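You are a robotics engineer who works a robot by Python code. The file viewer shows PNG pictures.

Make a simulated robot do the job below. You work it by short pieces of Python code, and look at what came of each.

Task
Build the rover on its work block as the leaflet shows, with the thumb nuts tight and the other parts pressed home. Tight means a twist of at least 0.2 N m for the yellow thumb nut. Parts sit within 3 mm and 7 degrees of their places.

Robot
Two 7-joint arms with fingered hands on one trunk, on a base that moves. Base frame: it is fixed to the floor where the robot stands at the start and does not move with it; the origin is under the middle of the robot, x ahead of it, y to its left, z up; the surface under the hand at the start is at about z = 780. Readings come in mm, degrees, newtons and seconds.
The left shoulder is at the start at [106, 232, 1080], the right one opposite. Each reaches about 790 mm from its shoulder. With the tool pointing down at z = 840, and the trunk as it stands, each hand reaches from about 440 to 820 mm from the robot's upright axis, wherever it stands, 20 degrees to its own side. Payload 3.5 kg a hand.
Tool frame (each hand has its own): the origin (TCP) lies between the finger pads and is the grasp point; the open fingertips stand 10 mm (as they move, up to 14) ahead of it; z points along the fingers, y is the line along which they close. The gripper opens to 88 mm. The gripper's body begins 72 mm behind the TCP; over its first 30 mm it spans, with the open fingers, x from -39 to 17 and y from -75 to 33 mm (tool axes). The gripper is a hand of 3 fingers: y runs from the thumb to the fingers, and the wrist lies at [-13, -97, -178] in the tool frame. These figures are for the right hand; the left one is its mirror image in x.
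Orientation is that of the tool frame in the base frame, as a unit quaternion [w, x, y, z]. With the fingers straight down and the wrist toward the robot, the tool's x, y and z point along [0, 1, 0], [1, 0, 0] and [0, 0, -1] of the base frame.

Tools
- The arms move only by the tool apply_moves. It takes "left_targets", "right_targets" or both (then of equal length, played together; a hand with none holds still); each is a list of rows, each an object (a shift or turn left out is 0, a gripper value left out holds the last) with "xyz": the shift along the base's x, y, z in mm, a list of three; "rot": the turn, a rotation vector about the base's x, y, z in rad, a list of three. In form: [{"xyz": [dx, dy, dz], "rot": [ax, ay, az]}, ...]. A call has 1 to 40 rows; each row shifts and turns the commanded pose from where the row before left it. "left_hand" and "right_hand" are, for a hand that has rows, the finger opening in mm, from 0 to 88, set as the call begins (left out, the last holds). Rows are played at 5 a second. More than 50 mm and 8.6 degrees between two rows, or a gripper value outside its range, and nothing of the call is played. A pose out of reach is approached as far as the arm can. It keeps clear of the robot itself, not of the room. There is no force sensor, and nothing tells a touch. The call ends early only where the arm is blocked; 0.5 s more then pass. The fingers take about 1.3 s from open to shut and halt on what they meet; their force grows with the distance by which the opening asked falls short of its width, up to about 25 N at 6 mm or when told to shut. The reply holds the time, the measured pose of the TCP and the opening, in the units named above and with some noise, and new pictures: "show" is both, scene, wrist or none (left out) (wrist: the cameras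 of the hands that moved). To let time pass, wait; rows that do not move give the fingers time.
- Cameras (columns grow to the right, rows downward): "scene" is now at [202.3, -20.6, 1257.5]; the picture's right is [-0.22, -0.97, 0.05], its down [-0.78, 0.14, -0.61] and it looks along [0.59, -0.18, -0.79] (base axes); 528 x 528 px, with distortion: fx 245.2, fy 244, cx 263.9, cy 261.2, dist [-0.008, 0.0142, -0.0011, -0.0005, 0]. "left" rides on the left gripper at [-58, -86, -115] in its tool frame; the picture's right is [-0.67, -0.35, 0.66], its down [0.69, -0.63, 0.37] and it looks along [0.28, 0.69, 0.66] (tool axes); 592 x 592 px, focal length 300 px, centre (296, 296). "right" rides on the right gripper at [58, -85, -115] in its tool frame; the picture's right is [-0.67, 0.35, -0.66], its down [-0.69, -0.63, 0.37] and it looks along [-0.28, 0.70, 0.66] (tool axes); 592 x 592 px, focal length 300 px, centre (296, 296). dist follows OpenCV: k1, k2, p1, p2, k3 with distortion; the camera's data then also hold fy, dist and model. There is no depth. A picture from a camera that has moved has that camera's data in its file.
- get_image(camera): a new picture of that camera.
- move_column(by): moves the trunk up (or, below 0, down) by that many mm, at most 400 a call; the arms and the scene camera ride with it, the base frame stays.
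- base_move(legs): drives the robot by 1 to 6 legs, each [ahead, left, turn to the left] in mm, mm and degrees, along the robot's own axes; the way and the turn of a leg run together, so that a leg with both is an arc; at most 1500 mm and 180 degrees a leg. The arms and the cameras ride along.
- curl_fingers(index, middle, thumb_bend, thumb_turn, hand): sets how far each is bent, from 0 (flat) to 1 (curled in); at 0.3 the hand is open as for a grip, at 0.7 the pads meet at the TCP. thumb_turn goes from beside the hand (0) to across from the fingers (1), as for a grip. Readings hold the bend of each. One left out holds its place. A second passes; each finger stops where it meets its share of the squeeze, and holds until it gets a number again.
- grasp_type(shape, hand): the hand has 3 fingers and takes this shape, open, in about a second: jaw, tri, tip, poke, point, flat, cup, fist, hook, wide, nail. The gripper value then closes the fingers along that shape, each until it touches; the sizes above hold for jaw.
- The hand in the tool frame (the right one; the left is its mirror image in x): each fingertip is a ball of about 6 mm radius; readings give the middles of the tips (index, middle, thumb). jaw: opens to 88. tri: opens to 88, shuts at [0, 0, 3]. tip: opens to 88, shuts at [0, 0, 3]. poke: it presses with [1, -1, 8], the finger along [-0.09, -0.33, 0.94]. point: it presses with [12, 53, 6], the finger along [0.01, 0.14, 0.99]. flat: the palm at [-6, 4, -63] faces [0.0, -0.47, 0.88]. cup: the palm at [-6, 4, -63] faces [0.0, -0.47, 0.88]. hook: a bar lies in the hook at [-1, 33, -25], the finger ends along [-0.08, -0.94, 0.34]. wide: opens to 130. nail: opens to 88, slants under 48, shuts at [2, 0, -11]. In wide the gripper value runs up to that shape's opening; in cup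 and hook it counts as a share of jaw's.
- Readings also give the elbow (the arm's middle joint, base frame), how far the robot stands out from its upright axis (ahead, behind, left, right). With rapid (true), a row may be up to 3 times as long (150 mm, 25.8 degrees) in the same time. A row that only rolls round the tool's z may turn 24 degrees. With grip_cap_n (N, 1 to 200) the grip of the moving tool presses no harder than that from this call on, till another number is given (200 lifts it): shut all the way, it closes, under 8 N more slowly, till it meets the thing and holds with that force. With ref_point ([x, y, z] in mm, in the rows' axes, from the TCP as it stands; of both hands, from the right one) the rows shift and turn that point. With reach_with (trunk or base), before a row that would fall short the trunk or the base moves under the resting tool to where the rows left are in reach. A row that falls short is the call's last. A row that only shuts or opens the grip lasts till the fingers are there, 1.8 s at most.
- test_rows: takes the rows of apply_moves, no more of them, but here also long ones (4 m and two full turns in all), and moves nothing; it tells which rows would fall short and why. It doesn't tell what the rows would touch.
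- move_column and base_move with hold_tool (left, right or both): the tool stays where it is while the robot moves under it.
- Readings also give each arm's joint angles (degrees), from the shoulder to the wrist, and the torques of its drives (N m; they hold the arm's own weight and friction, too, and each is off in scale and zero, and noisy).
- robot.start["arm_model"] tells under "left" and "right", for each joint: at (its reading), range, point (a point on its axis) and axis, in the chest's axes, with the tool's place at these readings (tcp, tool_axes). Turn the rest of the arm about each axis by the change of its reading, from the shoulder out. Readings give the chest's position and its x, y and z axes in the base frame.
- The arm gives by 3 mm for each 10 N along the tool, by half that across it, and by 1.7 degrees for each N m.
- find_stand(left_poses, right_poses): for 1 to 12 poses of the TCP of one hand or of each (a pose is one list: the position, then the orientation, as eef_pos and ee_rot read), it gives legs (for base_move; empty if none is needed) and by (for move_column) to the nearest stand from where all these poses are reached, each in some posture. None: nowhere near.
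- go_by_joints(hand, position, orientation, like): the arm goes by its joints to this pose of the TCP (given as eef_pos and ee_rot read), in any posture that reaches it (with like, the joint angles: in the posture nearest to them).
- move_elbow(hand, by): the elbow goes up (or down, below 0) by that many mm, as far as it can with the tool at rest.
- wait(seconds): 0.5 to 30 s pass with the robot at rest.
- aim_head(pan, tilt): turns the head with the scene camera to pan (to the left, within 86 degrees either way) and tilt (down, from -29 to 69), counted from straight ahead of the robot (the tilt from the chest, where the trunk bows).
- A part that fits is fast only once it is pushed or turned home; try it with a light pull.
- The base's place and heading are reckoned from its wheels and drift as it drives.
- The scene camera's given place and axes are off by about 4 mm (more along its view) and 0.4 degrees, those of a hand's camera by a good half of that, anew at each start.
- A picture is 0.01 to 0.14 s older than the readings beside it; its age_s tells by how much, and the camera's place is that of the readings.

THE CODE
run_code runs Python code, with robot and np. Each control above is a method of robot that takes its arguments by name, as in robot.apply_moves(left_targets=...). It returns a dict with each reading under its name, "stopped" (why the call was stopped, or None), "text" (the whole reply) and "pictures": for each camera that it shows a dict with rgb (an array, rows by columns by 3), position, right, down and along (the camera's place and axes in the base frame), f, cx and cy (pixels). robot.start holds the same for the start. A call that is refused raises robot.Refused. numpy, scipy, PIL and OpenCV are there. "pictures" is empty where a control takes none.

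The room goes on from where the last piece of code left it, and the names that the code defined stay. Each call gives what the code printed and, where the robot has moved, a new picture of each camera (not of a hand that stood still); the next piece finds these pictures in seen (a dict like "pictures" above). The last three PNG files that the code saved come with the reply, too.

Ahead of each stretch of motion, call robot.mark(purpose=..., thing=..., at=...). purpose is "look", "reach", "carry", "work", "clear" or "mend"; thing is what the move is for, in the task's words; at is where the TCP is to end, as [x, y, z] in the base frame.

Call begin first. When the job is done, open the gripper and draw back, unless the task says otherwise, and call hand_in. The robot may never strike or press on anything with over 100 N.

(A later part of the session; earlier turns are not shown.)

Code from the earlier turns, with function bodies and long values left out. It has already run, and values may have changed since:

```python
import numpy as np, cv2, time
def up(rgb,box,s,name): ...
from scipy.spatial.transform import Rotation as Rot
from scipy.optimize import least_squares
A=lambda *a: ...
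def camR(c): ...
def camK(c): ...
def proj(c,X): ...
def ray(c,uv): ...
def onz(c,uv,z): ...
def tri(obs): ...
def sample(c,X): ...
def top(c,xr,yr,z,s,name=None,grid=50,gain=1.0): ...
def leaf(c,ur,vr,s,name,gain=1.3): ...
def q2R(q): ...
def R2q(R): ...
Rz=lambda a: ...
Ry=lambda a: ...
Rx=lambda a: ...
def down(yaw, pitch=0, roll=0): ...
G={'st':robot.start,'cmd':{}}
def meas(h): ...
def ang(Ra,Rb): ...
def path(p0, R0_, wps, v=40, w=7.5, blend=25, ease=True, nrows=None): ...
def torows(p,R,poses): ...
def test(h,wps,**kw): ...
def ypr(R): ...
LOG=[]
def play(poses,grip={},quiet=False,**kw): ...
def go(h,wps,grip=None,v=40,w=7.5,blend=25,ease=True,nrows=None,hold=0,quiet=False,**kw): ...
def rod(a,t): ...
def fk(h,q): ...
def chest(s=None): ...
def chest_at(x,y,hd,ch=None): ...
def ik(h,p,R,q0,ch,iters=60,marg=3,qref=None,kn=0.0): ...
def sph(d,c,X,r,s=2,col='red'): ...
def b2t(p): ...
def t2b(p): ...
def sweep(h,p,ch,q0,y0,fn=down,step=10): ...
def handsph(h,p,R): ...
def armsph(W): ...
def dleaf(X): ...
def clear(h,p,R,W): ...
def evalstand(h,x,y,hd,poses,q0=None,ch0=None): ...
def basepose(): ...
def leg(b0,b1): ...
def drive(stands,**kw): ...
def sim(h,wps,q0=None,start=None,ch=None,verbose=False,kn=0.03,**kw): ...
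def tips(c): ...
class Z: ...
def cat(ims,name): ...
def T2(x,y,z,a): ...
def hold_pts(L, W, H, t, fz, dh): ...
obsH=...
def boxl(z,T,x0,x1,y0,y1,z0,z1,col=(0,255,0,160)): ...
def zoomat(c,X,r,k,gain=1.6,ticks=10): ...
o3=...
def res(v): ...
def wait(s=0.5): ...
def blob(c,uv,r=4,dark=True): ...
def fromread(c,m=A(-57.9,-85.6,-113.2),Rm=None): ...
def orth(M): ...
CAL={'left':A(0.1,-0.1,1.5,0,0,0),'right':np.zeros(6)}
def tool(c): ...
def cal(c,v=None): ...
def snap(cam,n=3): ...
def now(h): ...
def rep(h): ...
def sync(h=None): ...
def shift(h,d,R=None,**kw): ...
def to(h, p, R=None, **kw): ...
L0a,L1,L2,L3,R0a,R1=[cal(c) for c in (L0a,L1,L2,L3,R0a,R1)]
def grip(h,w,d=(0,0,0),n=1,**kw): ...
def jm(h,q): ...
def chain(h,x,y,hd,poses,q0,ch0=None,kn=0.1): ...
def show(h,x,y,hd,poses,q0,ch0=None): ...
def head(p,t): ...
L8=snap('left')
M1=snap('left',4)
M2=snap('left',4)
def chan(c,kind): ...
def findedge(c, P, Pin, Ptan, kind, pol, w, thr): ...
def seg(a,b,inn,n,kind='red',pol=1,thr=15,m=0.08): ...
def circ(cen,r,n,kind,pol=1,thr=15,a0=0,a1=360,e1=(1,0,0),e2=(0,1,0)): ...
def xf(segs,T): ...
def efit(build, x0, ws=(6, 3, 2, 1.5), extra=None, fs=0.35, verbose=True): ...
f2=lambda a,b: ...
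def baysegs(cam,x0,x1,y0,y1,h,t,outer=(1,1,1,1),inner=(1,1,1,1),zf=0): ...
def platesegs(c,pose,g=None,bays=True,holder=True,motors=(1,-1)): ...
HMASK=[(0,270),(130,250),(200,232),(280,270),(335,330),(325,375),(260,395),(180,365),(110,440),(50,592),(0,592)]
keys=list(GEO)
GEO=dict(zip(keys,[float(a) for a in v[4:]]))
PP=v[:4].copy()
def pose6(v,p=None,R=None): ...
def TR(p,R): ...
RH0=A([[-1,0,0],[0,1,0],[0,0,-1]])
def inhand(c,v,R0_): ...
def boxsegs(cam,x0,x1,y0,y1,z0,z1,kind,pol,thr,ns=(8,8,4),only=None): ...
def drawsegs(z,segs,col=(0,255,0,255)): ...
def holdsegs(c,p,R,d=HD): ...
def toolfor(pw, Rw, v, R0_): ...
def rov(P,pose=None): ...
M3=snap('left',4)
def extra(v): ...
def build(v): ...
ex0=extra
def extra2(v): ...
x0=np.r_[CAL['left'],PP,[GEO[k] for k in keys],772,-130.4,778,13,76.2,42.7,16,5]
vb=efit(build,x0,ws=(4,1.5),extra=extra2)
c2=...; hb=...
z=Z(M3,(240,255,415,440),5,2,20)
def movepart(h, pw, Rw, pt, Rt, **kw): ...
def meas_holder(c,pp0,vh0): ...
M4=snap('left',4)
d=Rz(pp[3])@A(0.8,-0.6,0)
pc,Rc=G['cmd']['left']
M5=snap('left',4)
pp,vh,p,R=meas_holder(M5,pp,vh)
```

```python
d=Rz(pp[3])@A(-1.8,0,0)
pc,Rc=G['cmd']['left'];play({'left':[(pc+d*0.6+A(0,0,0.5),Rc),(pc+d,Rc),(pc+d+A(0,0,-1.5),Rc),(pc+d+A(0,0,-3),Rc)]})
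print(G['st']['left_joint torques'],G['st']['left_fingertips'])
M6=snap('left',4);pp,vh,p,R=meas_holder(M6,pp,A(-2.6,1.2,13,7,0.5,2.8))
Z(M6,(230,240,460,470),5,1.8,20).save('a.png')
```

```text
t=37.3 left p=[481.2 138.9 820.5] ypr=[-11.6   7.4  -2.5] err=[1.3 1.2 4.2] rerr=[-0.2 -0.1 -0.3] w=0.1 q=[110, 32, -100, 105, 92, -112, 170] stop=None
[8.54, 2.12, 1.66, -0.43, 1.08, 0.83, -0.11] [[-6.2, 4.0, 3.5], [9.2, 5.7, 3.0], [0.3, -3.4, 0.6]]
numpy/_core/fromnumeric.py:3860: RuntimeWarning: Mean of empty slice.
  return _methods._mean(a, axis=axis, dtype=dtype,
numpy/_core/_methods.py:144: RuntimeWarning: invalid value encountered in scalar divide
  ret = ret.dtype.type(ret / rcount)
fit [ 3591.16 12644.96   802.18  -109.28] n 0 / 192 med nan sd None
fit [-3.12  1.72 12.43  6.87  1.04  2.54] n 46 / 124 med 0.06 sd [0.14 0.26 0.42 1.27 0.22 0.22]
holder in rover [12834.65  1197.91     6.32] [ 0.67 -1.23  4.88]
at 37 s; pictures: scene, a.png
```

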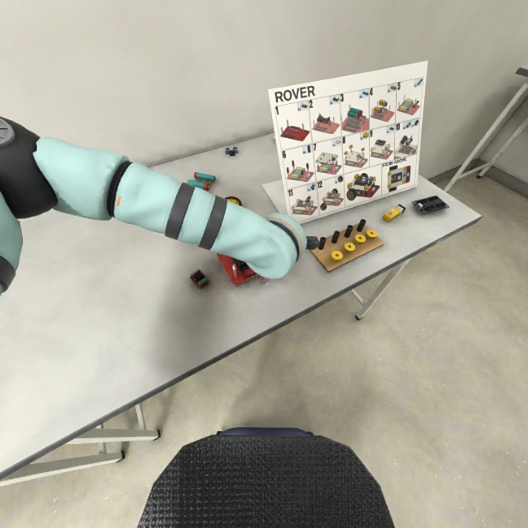

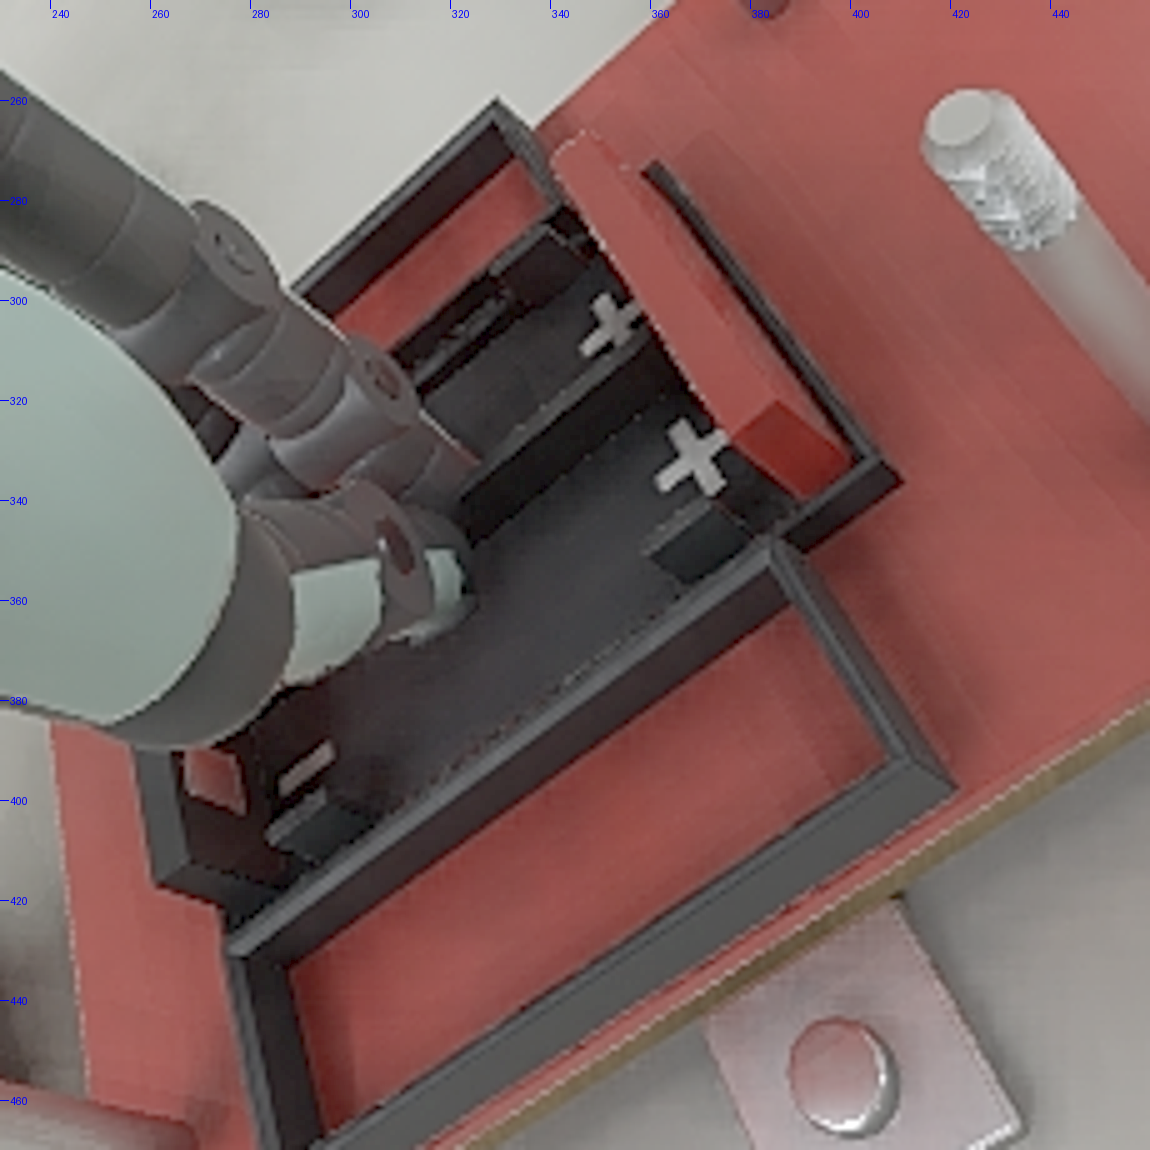

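```python
def efit(build,x0,ws=(6,3,2,1.5),extra=None,fs=0.35,verbose=True):
    x=A(x0)
    for w in ws:
        data=[[findedge(c,s[0],s[1],s[2],s[3],s[4],w,s[5]) for s in segs] for c,segs in build(x)]
        E=[(np.vstack([d[0] for d in D]),np.vstack([d[1] for d in D]),np.concatenate([d[2] for d in D])) for D in data]
        xs=x.copy();k=fs*max(1,w/2)
        def f(dv):
            v=xs+dv
            r=np.concatenate([((proj(c,np.vstack([s[0] for s in segs]))-e)*n).sum(1)[ok] for (c,segs),(e,n,ok) in zip(build(v),E)])
            r=np.sign(r)*k*np.sqrt(np.log1p((r/k)**2))
            return np.concatenate([r,extra(v) if extra else [],dv*0.02])
        s=least_squares(f,np.zeros(len(x)),method='lm' ,diff_step=None,max_nfev=60*len(x));x=xs+s.x
    n=sum(e[2].sum() for e in E)
    sd=np.sqrt(np.diag(np.linalg.inv(s.jac.T@s.jac)))*0.3
    if verbose: print('fit',x.round(2),'n',n,'/',sum(len(e[2]) for e in E),'med',np.median(np.abs(s.fun[:n])).round(2),'sd',sd.round(2))
    G['E']=E;return x
M6.pop('_camloc');pp,vh,p,R=meas_holder(M6,A(481.85,129.7,806.9,-104.2),A(-2.6,1.2,13,7,0.5,2.8))
```

```text
fit [ 482.42  131.41  807.99 -104.1 ] n 122 / 192 med 0.07 sd [0.03 0.02 0.04 0.03]
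fit [-3.12  1.72 12.43  6.87  1.04  2.54] n 46 / 124 med 0.06 sd [0.09 0.17 0.26 0.8  0.15 0.14]
holder in rover [-3.5   0.41  0.51] [ 0.61 -1.26 -0.3 ]
at 37 s; pictures: none, as the robot has not moved
```

```python
shift('left',(0,0,-3.5),hold=1)
M7=snap('left',3);pp,vh,p,R=meas_holder(M7,pp,vh);print(G['st']['left_joint torques'])
shift('left',(0,0,12),v=5)
M8=snap('left',3);pp,vh,p,R=meas_holder(M8,pp,vh);print(G['st']['left_joint torques'],G['st']['left_fingertips'])
cat([Z(c,(240,250,430,450),4,1.8,20).im for c in (M7,M8)],'a.png')
```

```text
t=37.8 left p=[480.9 138.9 820.3] ypr=[-11.6   7.4  -2.6] err=[1.1 1.2 7.6] rerr=[-0.3 -0.1 -0.3] w=0.1 q=[109, 32, -100, 105, 92, -111, 170] stop=None
fit [ 482.32  131.3   807.97 -104.11] n 122 / 192 med 0.06 sd [0.03 0.02 0.04 0.03]
fit [-3.28  2.2  11.78  5.06  1.15  2.78] n 49 / 124 med 0.05 sd [0.07 0.13 0.15 0.23 0.15 0.1 ]
holder in rover [-3.4   0.63  1.13] [ 2.47 -1.22 -0.48]
[6.26, 1.48, -0.03, -0.09, 1.77, 1.53, -0.19]
t=39.2 left p=[481.8 139.2 825.9] ypr=[-11.6   7.4  -2.4] err=[2.  1.5 1.1] rerr=[-0.1 -0.1 -0.3] w=0.1 q=[110, 32, -99, 105, 93, -112, 170] stop=None
fit [ 481.37  133.53  807.66 -104.83] n 117 / 192 med 0.05 sd [0.03 0.02 0.04 0.03]
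fit [-3.38 -4.25  3.99  5.96  4.13  3.38] n 30 / 124 med 0.04 sd [0.85 5.06 7.52 2.82 1.9  0.47]
holder in rover [-1.84 -4.53 13.86] [ 1.4   2.   -0.16]
[13.48, 3.98, 4.18, -0.9, 0.04, 0.04, 0.01] [[-5.2, -1.8, 1.8], [9.6, 3.3, 2.2], [1.5, 3.9, -1.3]]
at 39 s; pictures: scene, left, a.png
```

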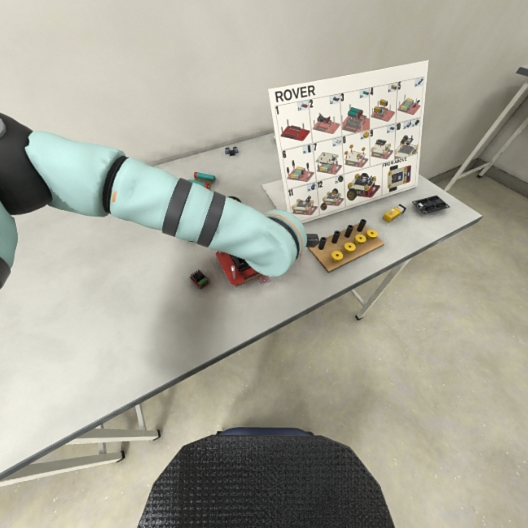

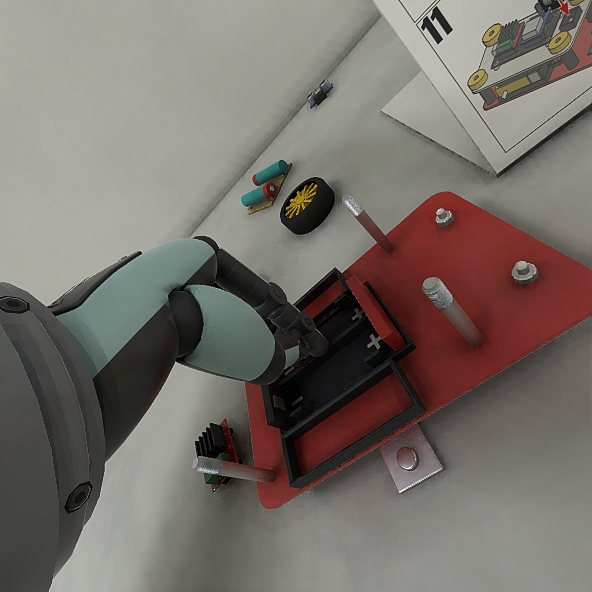

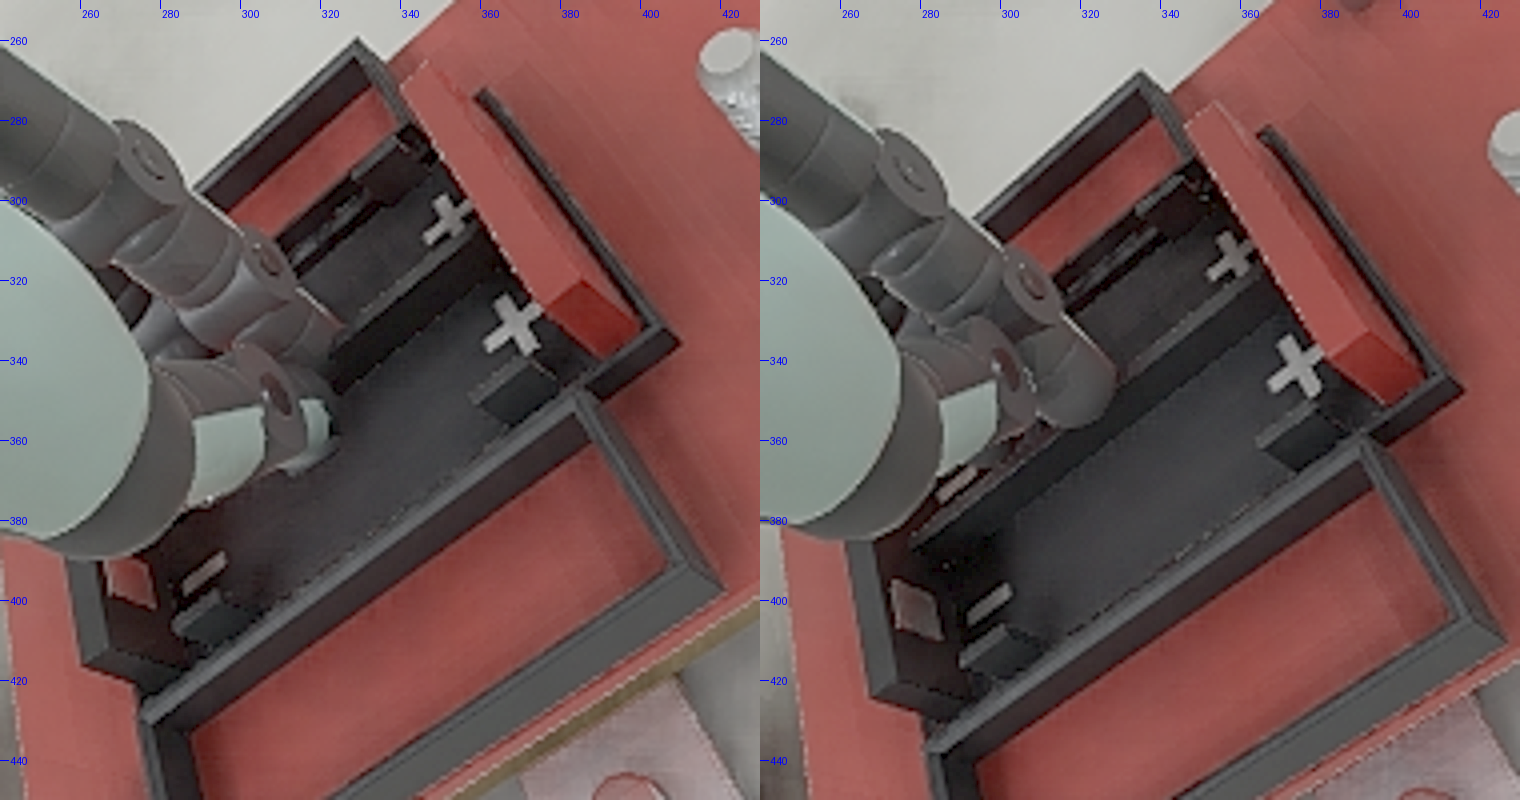

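```python
PP=A(482.3,131,808,-104.2)
robot.mark(purpose="clear",thing="battery holder",at=[700,215,900])
wp=[((484,141,885),down(-16,3)),((700,215,900),down(-52))];sim('left',wp)
go('left',wp,grip=32,blend=20)
robot.mark(purpose="reach",thing="first cell",at=[792,67,797])
drive([(133,455,-54)])
wp=[((785,80,850),down(-64))];sim('left',wp)
go('left',wp)
C1=snap('left',4)
top(C1,(730,860),(-20,120),795,7,'a.png',grid=10)
```

```text
sim left rows 9 ok True clear leaf/wall/table [144. 273.  74.] jointmargin 5 q [ 90.  70. -71.  94.  89. -67.  61.] elbow [ 606.  583. 1092.]
t=41.6 left p=[702.1 215.9 900.3] ypr=[-51.9   0.3  -0.2] err=[2.1 0.9 0.3] rerr=[-0.3 -0.   0.1] w=31.3 q=[94, 72, -76, 95, 89, -64, 61] stop=None
base [128.  453.5 -53.7] t 43.4 stop None out [696.0, 261.0, 518.0, 559.0]
sim left rows 4 ok True clear leaf/wall/table [134. 157.  83.] jointmargin 52 q [ 84.  66. -70.  76.  92. -56.  38.] elbow [ 682.  449. 1061.]
t=45.3 left p=[782.3  79.5 850. ] ypr=[-64.2  -0.2  -0.1] err=[-2.7 -0.5 -0. ] rerr=[ 0.1  0.2 -0.2] w=31.3 q=[86, 68, -74, 77, 93, -54, 39] stop=None
at 45 s; pictures: scene, right, left, a.png
```

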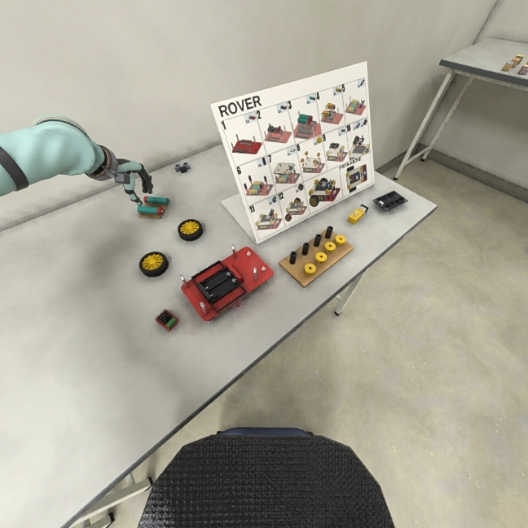

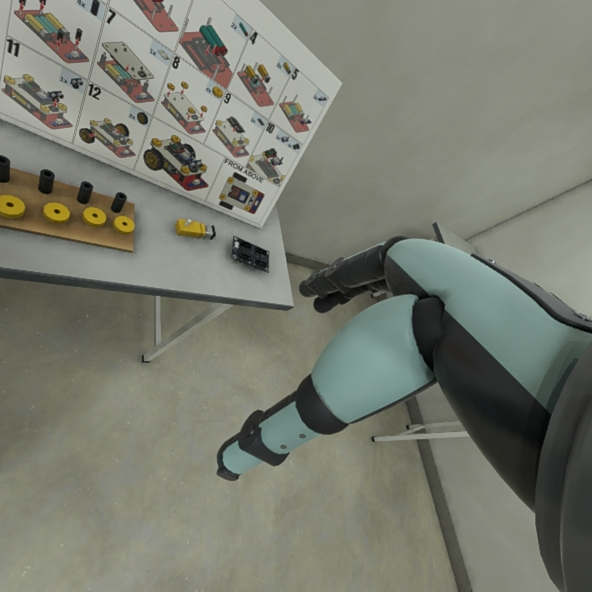

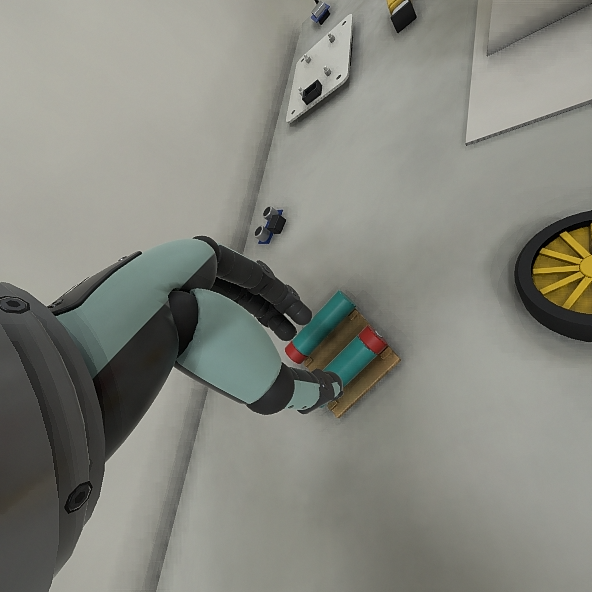

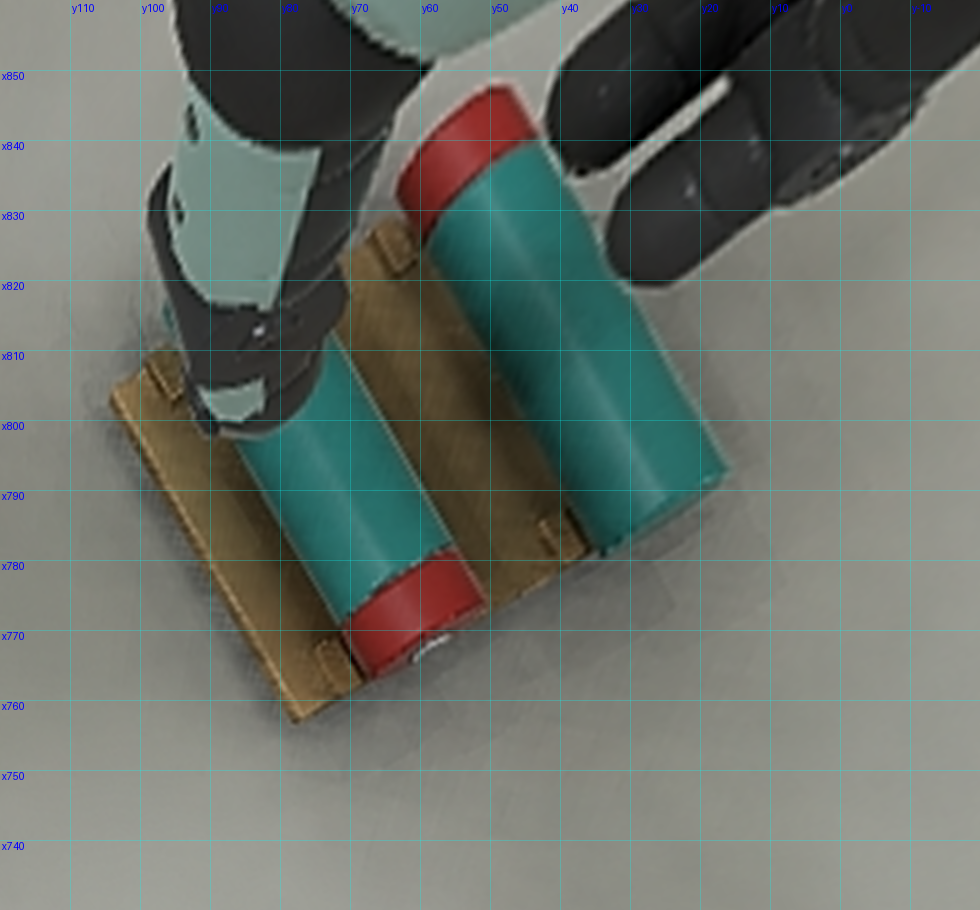

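```python
def cylsides(cam,r,x0,x1,kind,pol,thr,n=12):
    # cylinder along local x; cam in local coords
    d=A(0,cam[1],cam[2]);D=np.linalg.norm(d);d=d/D;t=A(0,-d[2],d[1]);ca=r/D;sa=np.sqrt(1-ca*ca);S=[]
    for sg in (1,-1):
        o=r*(ca*d+sg*sa*t);S.append(seg(o+A(x0,0,0),o+A(x1,0,0),-o/r,n,kind,pol,thr,m=0.05))
    return S
def arc(cam,r,x,sgn,kind,pol,thr,near=True,n=10,half=70):
    d=A(0,cam[1],cam[2]);d/=np.linalg.norm(d);t=A(0,-d[2],d[1])
    if not near: d=-d
    a=np.radians(np.linspace(-half,half,n))[:,None];o=np.cos(a)*d+np.sin(a)*t;P=A(x,0,0)+r*o
    return (P,P+A(0.3*sgn,0,0),P+0.3*(-np.sin(a)*d+np.cos(a)*t),kind,pol,thr)
def cellsegs(c,p,R,r=9.2,L=65,rb=8.5):
    cam=R.T@(c['position']-p)
    S=cylsides(cam,r,-L/2+2,L/2-rb-2,'teal',1,12,16)+cylsides(cam,r,L/2-rb+1,L/2-1,'red',1,12,3)
    S+=[arc(cam,r,L/2-rb,-1,'teal',1,25)]
    S+=[arc(cam,r,-L/2,1,'teal',1,12,near=cam[0]>-L/2),arc(cam,r,L/2,-1,'red',1,15,near=cam[0]<L/2)]
    return xf(S,TR(p,R))
C1['mask']=[[(0,270),(200,232),(300,295),(315,318),(283,345),(290,365),(335,368),(346,390),(305,416),(0,592)]]
def build(v): return [(C1,cellsegs(C1,A(v[0],v[1],v[6]),Rz(v[2]),v[7],v[8],v[9])+cellsegs(C1,A(v[3],v[4],v[6]),Rz(v[5]),v[7],v[8],v[9]))]
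vc=efit(build,[795,73,209,813,42,30,794,9.2,65,8.5],ws=(6,3,2,1.5),extra=lambda v:A((v[8]-65)*1.0,(v[7]-9.2)*1))
z=Z(C1,(275,280,410,425),6,1.6,20);drawsegs(z,build(vc)[0][1]);z.save('a.png')
```

```text
fit [803.22  68.44 210.02 824.18  32.06  29.63 779.64   9.08  65.02   9.45] n 104 / 136 med 0.13 sd [0.57 0.34 0.23 0.68 0.51 0.18 0.95 0.06 0.3  0.14]
at 45 s; pictures: a.png
```

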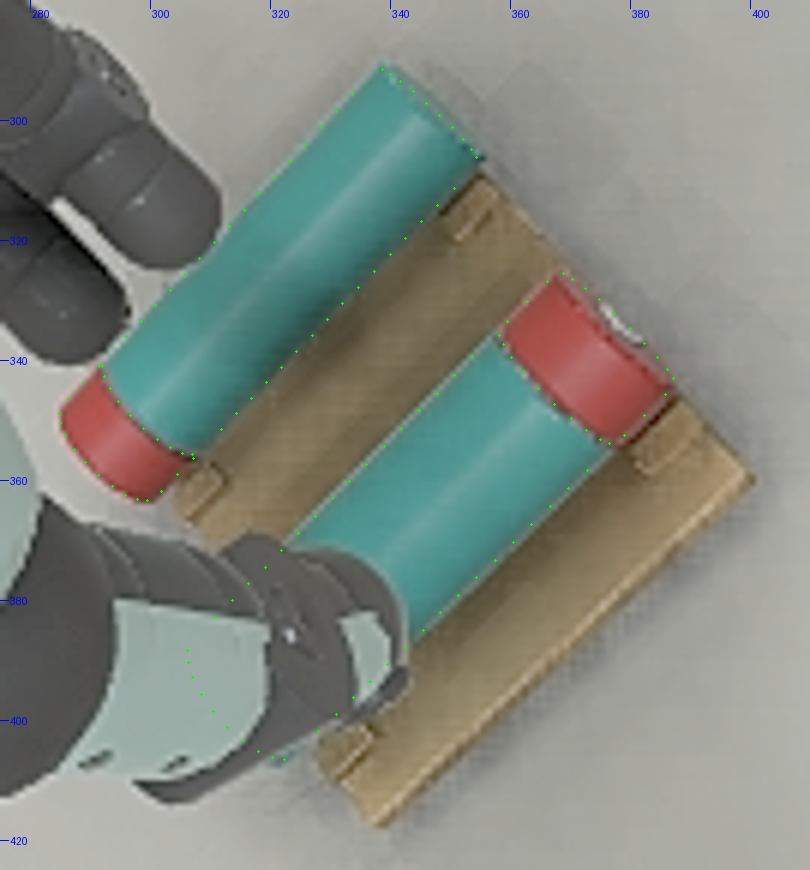

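```python
def cellsegs(c,p,R,r=9.2,L=65,rb=8.5):
    cam=R.T@(c['position']-p)
    S=cylsides(cam,r,-L/2+2,L/2-rb-2,'teal',1,12,16)+cylsides(cam,r,L/2-rb+1,L/2-1,'red',1,12,3)
    S+=[arc(cam,r,L/2-rb,-1,'teal',1,25)]
    S+=[arc(cam,r,-L/2,1,'teal',1,12,near=cam[0]>-L/2),arc(cam,r,L/2,-1,'red',1,15,near=cam[0]<L/2)]
    return xf(S,TR(p,R))
L0a['mask']=[HMASK]
def build(v):
    z_,r_,L_,rb=v[6:10];out=[]
    for c,o in ((C1,A(0,0)),(L2,v[10:12]),(L0a,v[12:14]),(M2,v[14:16]),(L8,v[14:16])):
        out.append((c,cellsegs(c,A(v[0]+o[0],v[1]+o[1],z_),Rz(v[2]),r_,L_,rb)+cellsegs(c,A(v[3]+o[0],v[4]+o[1],z_),Rz(v[5]),r_,L_,rb)))
    return out
x0=[796,73,210,815.5,38.5,30,791,8.6,61.5,9,0,-2,-3,-14,0,0]
vc=efit(build,x0,ws=(8,5,3,2,1.5))
B=build(vc);ims=[]
for (c,S),r_,k in zip(B,(70,90,30,30,45),(3,2.4,7,7,4.7)):
    z=zoomat(c,S[0][0][8]/2+S[8][0][8]/2,r_,k,1.4,20);drawsegs(z,S);ims.append(z.im)
cat(ims[1:],'a.png')
print(onz(C1,(466,144),783))
```

```text
fit [798.71  71.69 209.57 817.38  36.44  29.32 788.37   8.38  60.63   7.68   0.29  -1.16  -6.44 -15.41  -3.42  -1.32] n 481 / 680 med 0.22 sd [0.09 0.08 0.17 0.09 0.07 0.16 0.08 0.03 0.11 0.09 0.1  0.12 0.17 0.11 0.08 0.09]
[683.38 -65.69 783.  ]
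at 45 s; pictures: a.png
```

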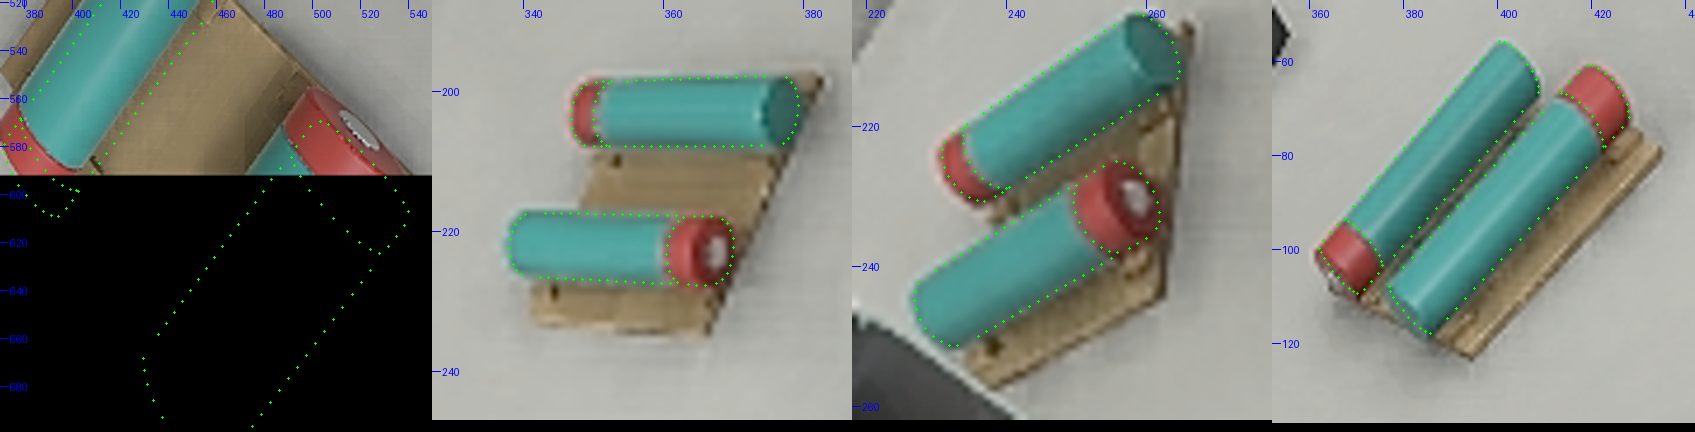

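```python
CAL['left']=A(-1.45,-2.4,-1.65,0,0,0)
C1=cal(C1)
def build(v): return [(C1,cellsegs(C1,A(v[0],v[1],792),Rz(v[2]),v[6],v[7],v[8])+cellsegs(C1,A(v[3],v[4],792),Rz(v[5]),v[6],v[7],v[8]))]
vc=efit(build,[796,73,209.6,815,38,29.5,8.5,61,8.5],ws=(6,3,2,1.5))
M6c=cal(M6);PP=efit(lambda v:[(M6c,platesegs(M6c,v,holder=False))],A(480,130,811,-104.2),ws=(5,3,1.5))
yaw=vc[2]-270
to('left',(vc[0],vc[1],815),down(yaw),v=20,grip=30)
C2=snap('left',3);C2['mask']=C1['mask']
def build(v): return [(C2,cellsegs(C2,A(v[0],v[1],792),Rz(v[2]),v[6],v[7],v[8])+cellsegs(C2,A(v[3],v[4],792),Rz(v[5]),v[6],v[7],v[8]))]
vc2=efit(build,vc,ws=(6,3,2,1.5))
z=zoomat(C2,tool(C2)[0],85,5);drawsegs(z,build(vc2)[0][1]);z.save('a.png');print(G['st']['left_fingertips'])
```

```text
fit [795.32  72.97 209.99 815.24  38.4   29.61   8.62  61.8    8.99] n 105 / 136 med 0.12 sd [0.12 0.09 0.23 0.07 0.06 0.18 0.03 0.15 0.13]
fit [ 479.51  130.56  810.88 -104.1 ] n 122 / 192 med 0.05 sd [0.03 0.02 0.04 0.03]
t=46.5 left p=[795.7  73.4 814.6] ypr=[-59.9  -0.1  -0.1] err=[-2.3 -0.1 -0.4] rerr=[ 0.2  0.3 -0.1] w=30.7 q=[84, 64, -75, 72, 88, -51, 42] stop=None
fit [797.6   73.26 209.72 816.16  37.89  29.64   8.68  60.29   6.6 ] n 70 / 136 med 0.12 sd [ 5.32  3.04  0.2   5.32  3.03  0.25  0.03 12.25  0.11]
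[[-5.0, 19.9, 2.1], [8.7, 21.4, 3.8], [-0.5, -21.7, 3.4]]
at 46 s; pictures: scene, left, a.png
```

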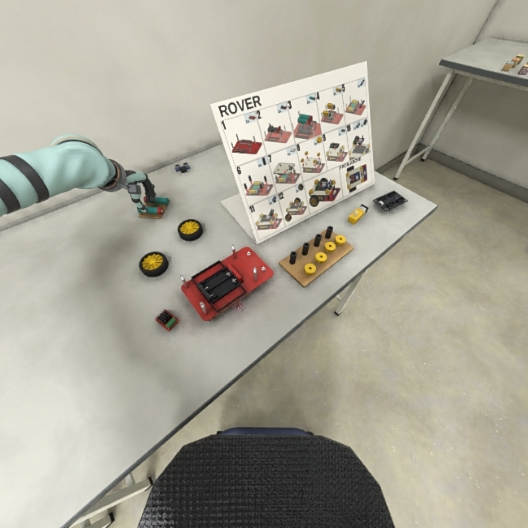

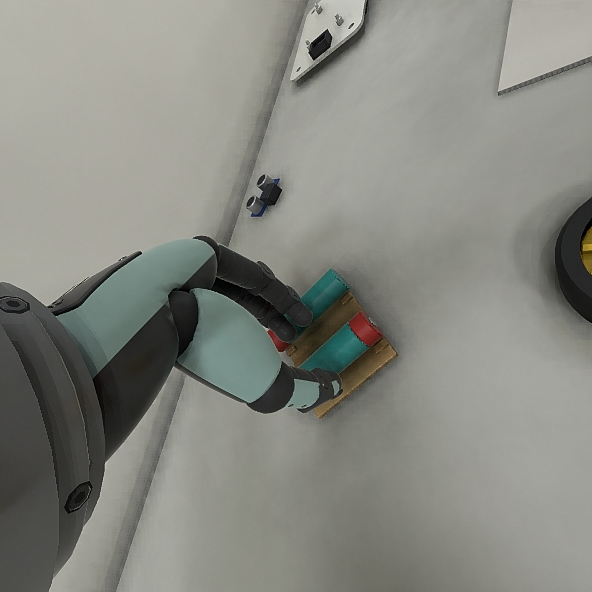

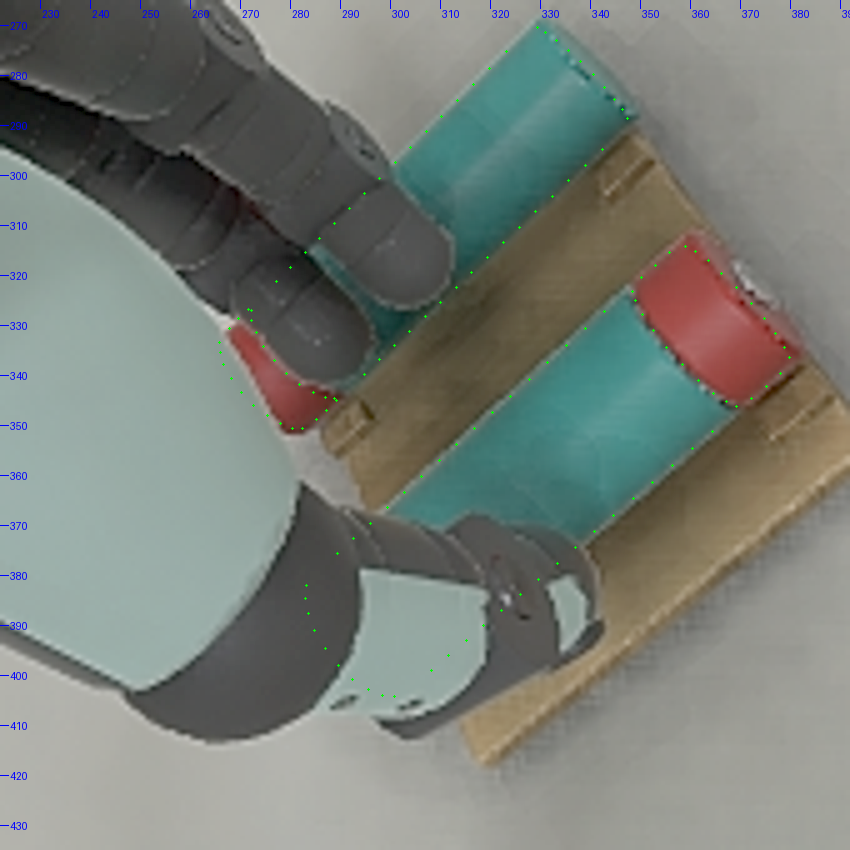

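```python
to('left',(795.9,72.8,794.5),v=10)
grip('left',0,n=1)
robot.mark(purpose="carry",thing="first cell",at=[490,131,830])
shift('left',(-4,3,35),v=18)
C3=snap('left',3);print(G['st']['left_fingertips'])
z=zoomat(C3,tool(C3)[0],85,6);z.save('a.png')
```

```text
t=47.5 left p=[797.1  70.1 799.3] ypr=[-59.9   0.6  -0. ] err=[-1.2 -2.8  4.3] rerr=[-0.4 -0.1 -0.1] w=30.7 q=[82, 62, -75, 70, 86, -49, 42] stop=None
t=48.8 left p=[796.6  72.  794.5] ypr=[-59.9   0.2  -0.1] err=[-1.7 -0.9 -0.4] rerr=[-0.1  0.1 -0. ] w=12.7 q=[82, 62, -75, 70, 86, -49, 42] stop=None
tips [[-4.4, 11.4, 3.0], [9.2, 12.8, 2.8], [-0.4, -11.9, 1.4]]
t=50.1 left p=[792.   74.6 829. ] ypr=[-60.    0.3  -0. ] err=[-2.3 -1.3 -0.9] rerr=[-0.1  0.  -0.2] w=10.6 q=[84, 65, -74, 75, 88, -53, 44] stop=None
[[-5.0, 12.3, 3.4], [9.3, 12.2, 2.8], [-1.1, -12.7, 2.5]]
at 50 s; pictures: scene, left, a.png
```

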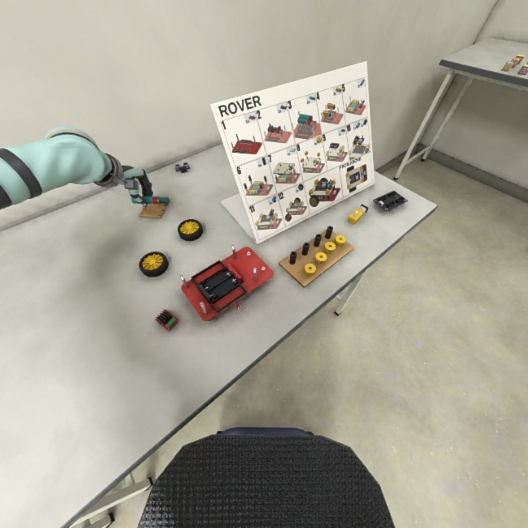

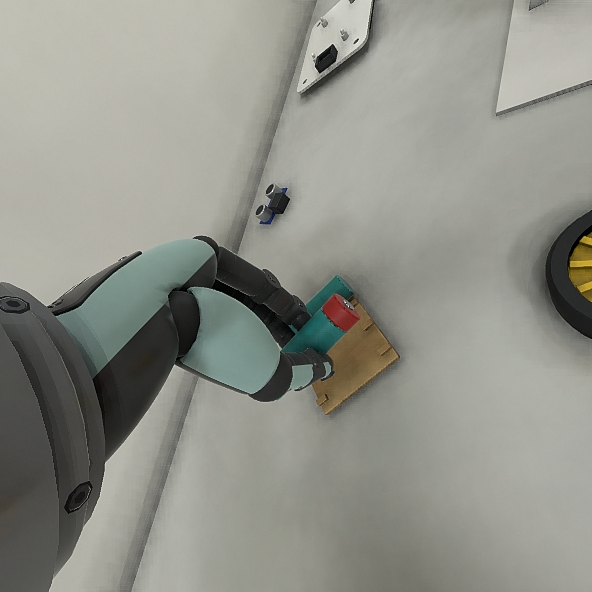

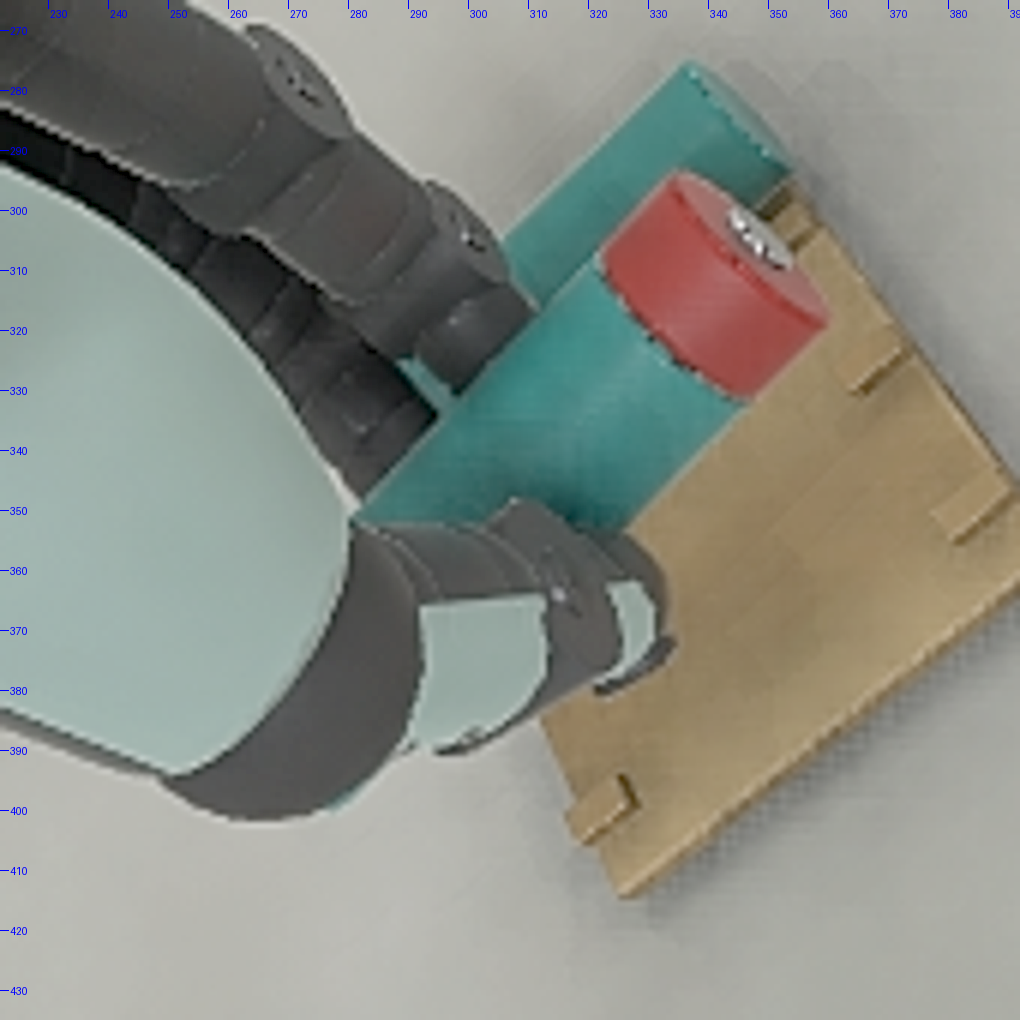

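```python
C3['mask']=[[(0,270),(200,232),(300,295),(312,316),(281,350),(310,346),(336,365),(336,378),(280,403),(0,592)]]
def cellhand(c,v0,sgn=-1,ws=(8,5,3,2,1.5),free=False):
    R0_=A([[sgn,0,0],[0,1,0],[0,0,sgn]])
    def b(v): return [(c,cellsegs(c,*inhand(c,[v[0],v[1],v[2],0,v[3],v[4]],R0_),v[5],61.8,v[6]))]
    v=efit(b,v0,ws=ws,extra=lambda v:A((v[5]-8.65)*8,(v[6]-9)*1,(v[1]-0)*0.2))
    return v,b,inhand(c,[v[0],v[1],v[2],0,v[3],v[4]],R0_)
vh,b,_=cellhand(C3,[0,0,2,0,0,8.65,9])
def b2(v): return [(C3,cellsegs(C3,A(v[0],v[1],792),Rz(v[2]),8.65,61.8,9))]
efit(b2,vc[3:6],ws=(4,2,1.5))
z=zoomat(C3,tool(C3)[0],85,5);drawsegs(z,b(vh)[0][1]);drawsegs(z,b2(vc[3:6])[0][1],'yellow');z.save('a.png')
for r in LOG[-4:]: print(r['t'],r['left_eef_pos'],r['left_joint torques'],r['left_fingertips'])
```

```text
fit [ 0.9  -1.55 -3.22  5.79 -8.65  8.66  8.75] n 34 / 68 med 0.17 sd [0.27 0.62 0.75 0.81 0.7  0.04 0.27]
fit [818.27  35.19  31.52] n 13 / 68 med 0.12 sd [0.18 0.24 1.3 ]
46.5 [794.7, 72.7, 815.1] [15.38, 6.4, 4.84, -0.38, -0.14, 0.29, 0.12] [[-5.0, 19.9, 2.1], [8.7, 21.4, 3.8], [-0.5, -21.7, 3.4]]
47.5 [795.3, 71.7, 800.3] [7.72, 2.81, 0.92, -0.45, 0.48, -0.38, 0.16] [[-5.0, 19.9, 2.1], [8.7, 21.4, 3.8], [-0.5, -21.7, 3.4]]
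48.8 [795.5, 70.1, 794.0] [15.43, 7.59, 5.05, -0.19, -0.06, 0.35, 0.12] [[-4.4, 11.4, 3.0], [9.2, 12.8, 2.8], [-0.4, -11.9, 1.4]]
50.1 [790.8, 74.8, 828.9] [15.16, 6.12, 5.73, -1.05, 0.01, 0.27, 0.08] [[-5.0, 12.3, 3.4], [9.3, 12.2, 2.8], [-1.1, -12.7, 2.5]]
at 50 s; pictures: a.png
```

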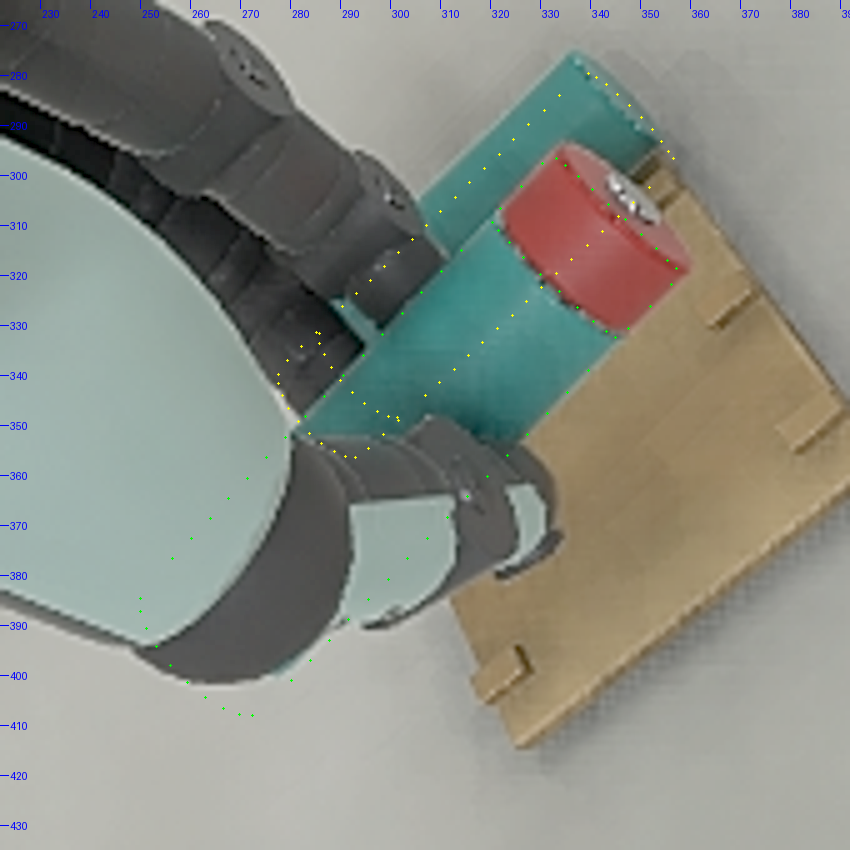

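```python
for c,uv in ((C1,(337,418)),(C2,(318.5,418.5)),(C3,(326,414.5))): print([onz(c,uv,z_)[:2] for z_ in (783,789)])
print(tri([(C1,(400.5,360)),(C2,(397,353.5))]),tri([(C1,(337,418)),(C2,(318.5,418.5))]))
def cellsegs(c,p,R,r=9.2,L=65,rb=8.5):
    cam=R.T@(c['position']-p)
    S=cylsides(cam,r,-L/2+2,L/2-rb-2,'teal',1,12,16)+cylsides(cam,r,L/2-rb+1,L/2-1,'red',1,12,3)
    S+=[arc(cam,r,L/2-rb,-1,'teal',1,25)]
    S+=[arc(cam,r,-L/2,1,'teal',1,12,near=cam[0]>-L/2,half=80),arc(cam,r,L/2,-1,'red',1,15,near=cam[0]<L/2,half=80)]
    return xf(S,TR(p,R))
vh,b,_=cellhand(C3,[0,0,0,-9,0,8.65,9],ws=(5,3,2,1.5))
z=zoomat(C3,tool(C3)[0],85,5);drawsegs(z,b(vh)[0][1]);z.save('a.png')
```

```text
[array([811.62, 103.15]), array([807.68, 104.11])]
[array([812.18, 102.87]), array([807.65, 103.54])]
[array([813.8, 100.1]), array([809.44, 100.89])]
(array([752.04,  80.7 , 805.07]), [1.2, 1.6]) (array([810.16, 103.34, 785.46]), [0.4, 0.4])
fit [ 0.98 -1.4  -3.05  5.59 -8.44  8.66  8.71] n 33 / 68 med 0.16 sd [0.28 0.64 0.77 0.82 0.72 0.04 0.27]
at 50 s; pictures: a.png
```

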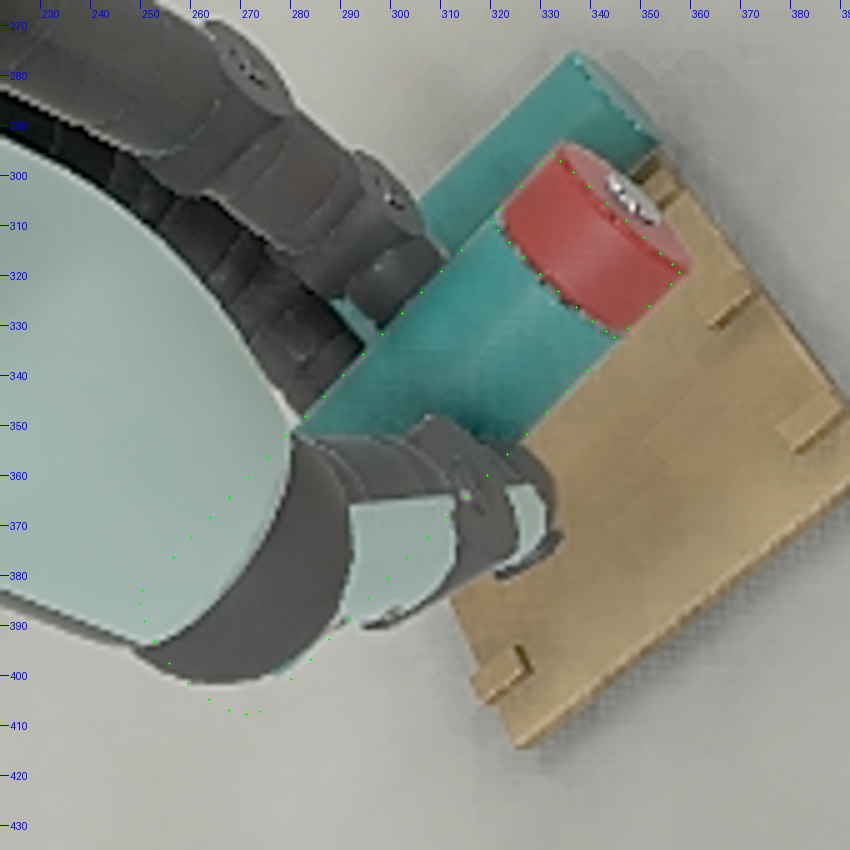

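```python
def corner(c,uv,r=3):
    g=np.float32(chan(c,'gray'));p=np.float32([[A(uv)-0.5]]);cv2.cornerSubPix(g,p,(r,r),(-1,-1),(3,30,0.01));return p[0,0]+0.5
for c,uv,uv2 in ((C1,(466,144),(292,114)),(C2,(498,95),(297,68)),(C3,(497,114),(304,83))):
    print(onz(c,corner(c,uv),786),onz(c,blob(c,uv2,3),788))
for x0 in (-3,-1.5,0):
    for ty in (-12,-6):
        vh,b,_=cellhand(C3,[x0,0,-1,ty,0,8.65,9],ws=(3,2,1.5))
```

```text
[681.16 -64.67 786.  ] [ 836.62 -292.8   788.  ]
[682.72 -64.63 786.  ] [ 838.19 -293.28  788.  ]
[682.2  -65.76 786.  ] [ 838.2  -295.46  788.  ]
fit [-0.76  0.44 -1.04 -2.87 -1.13  8.65  8.79] n 33 / 68 med 0.09 sd [0.19 0.57 0.7  0.84 0.72 0.04 0.23]
fit [ -4.55   0.85  -0.94 -11.8    6.58   8.64   9.4 ] n 32 / 68 med 0.08 sd [0.23 0.55 0.68 1.04 0.93 0.04 0.28]
fit [-0.79  0.28 -1.23 -2.79 -1.25  8.65  8.8 ] n 33 / 68 med 0.09 sd [0.19 0.59 0.72 0.84 0.73 0.04 0.23]
fit [-0.77  0.31 -1.21 -2.7  -1.24  8.65  8.8 ] n 33 / 68 med 0.06 sd [0.19 0.59 0.71 0.84 0.71 0.04 0.23]
fit [-0.78  0.35 -1.16 -2.61 -1.39  8.65  8.74] n 33 / 68 med 0.1 sd [0.19 0.57 0.7  0.8  0.69 0.04 0.22]
fit [-0.74  0.38 -1.13 -2.76 -1.22  8.65  8.77] n 33 / 68 med 0.06 sd [0.19 0.59 0.72 0.83 0.72 0.04 0.23]
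at 50 s; pictures: none, as the robot has not moved
```

```python
vh=A(-0.77,0.35,-1.15,-2.7,-1.25,8.65,8.8)
def toolcell(pw,yaw,pitch,vh,sgn=-1):
    # hand pose: cell centre at pw, axis level along tool x
    R0_=down(yaw,pitch);Rin=Rot.from_rotvec(np.radians([0,vh[3],vh[4]])).as_matrix();R=R0_@Rin.T;return A(pw)-R@A(vh[:3]),R
PP=A(481,130.5,811,-104.2)
p,R=toolcell(rov((-3.7,10.3,52)),PP[3]+90,-18,vh)
wp=[((760,85,880),down(-55)),(p+A(30,0,25),down(-20,-15)),(p,R)];sim('left',wp);print(test('left',wp))
```

```text
sim left rows 11 ok True clear leaf/wall/table [125. 156.  76.] jointmargin 16 q [ 110.   53.  -91.  115.  114. -103.  156.] elbow [ 640.  355. 1139.]
every row is in reach
left fingertips at the last pose, as now bent (base frame): [[498.0, 123.0, 855.0], [502.0, 137.0, 856.0], [478.0, 133.0, 864.0]]
at 50 s; pictures: scene
```

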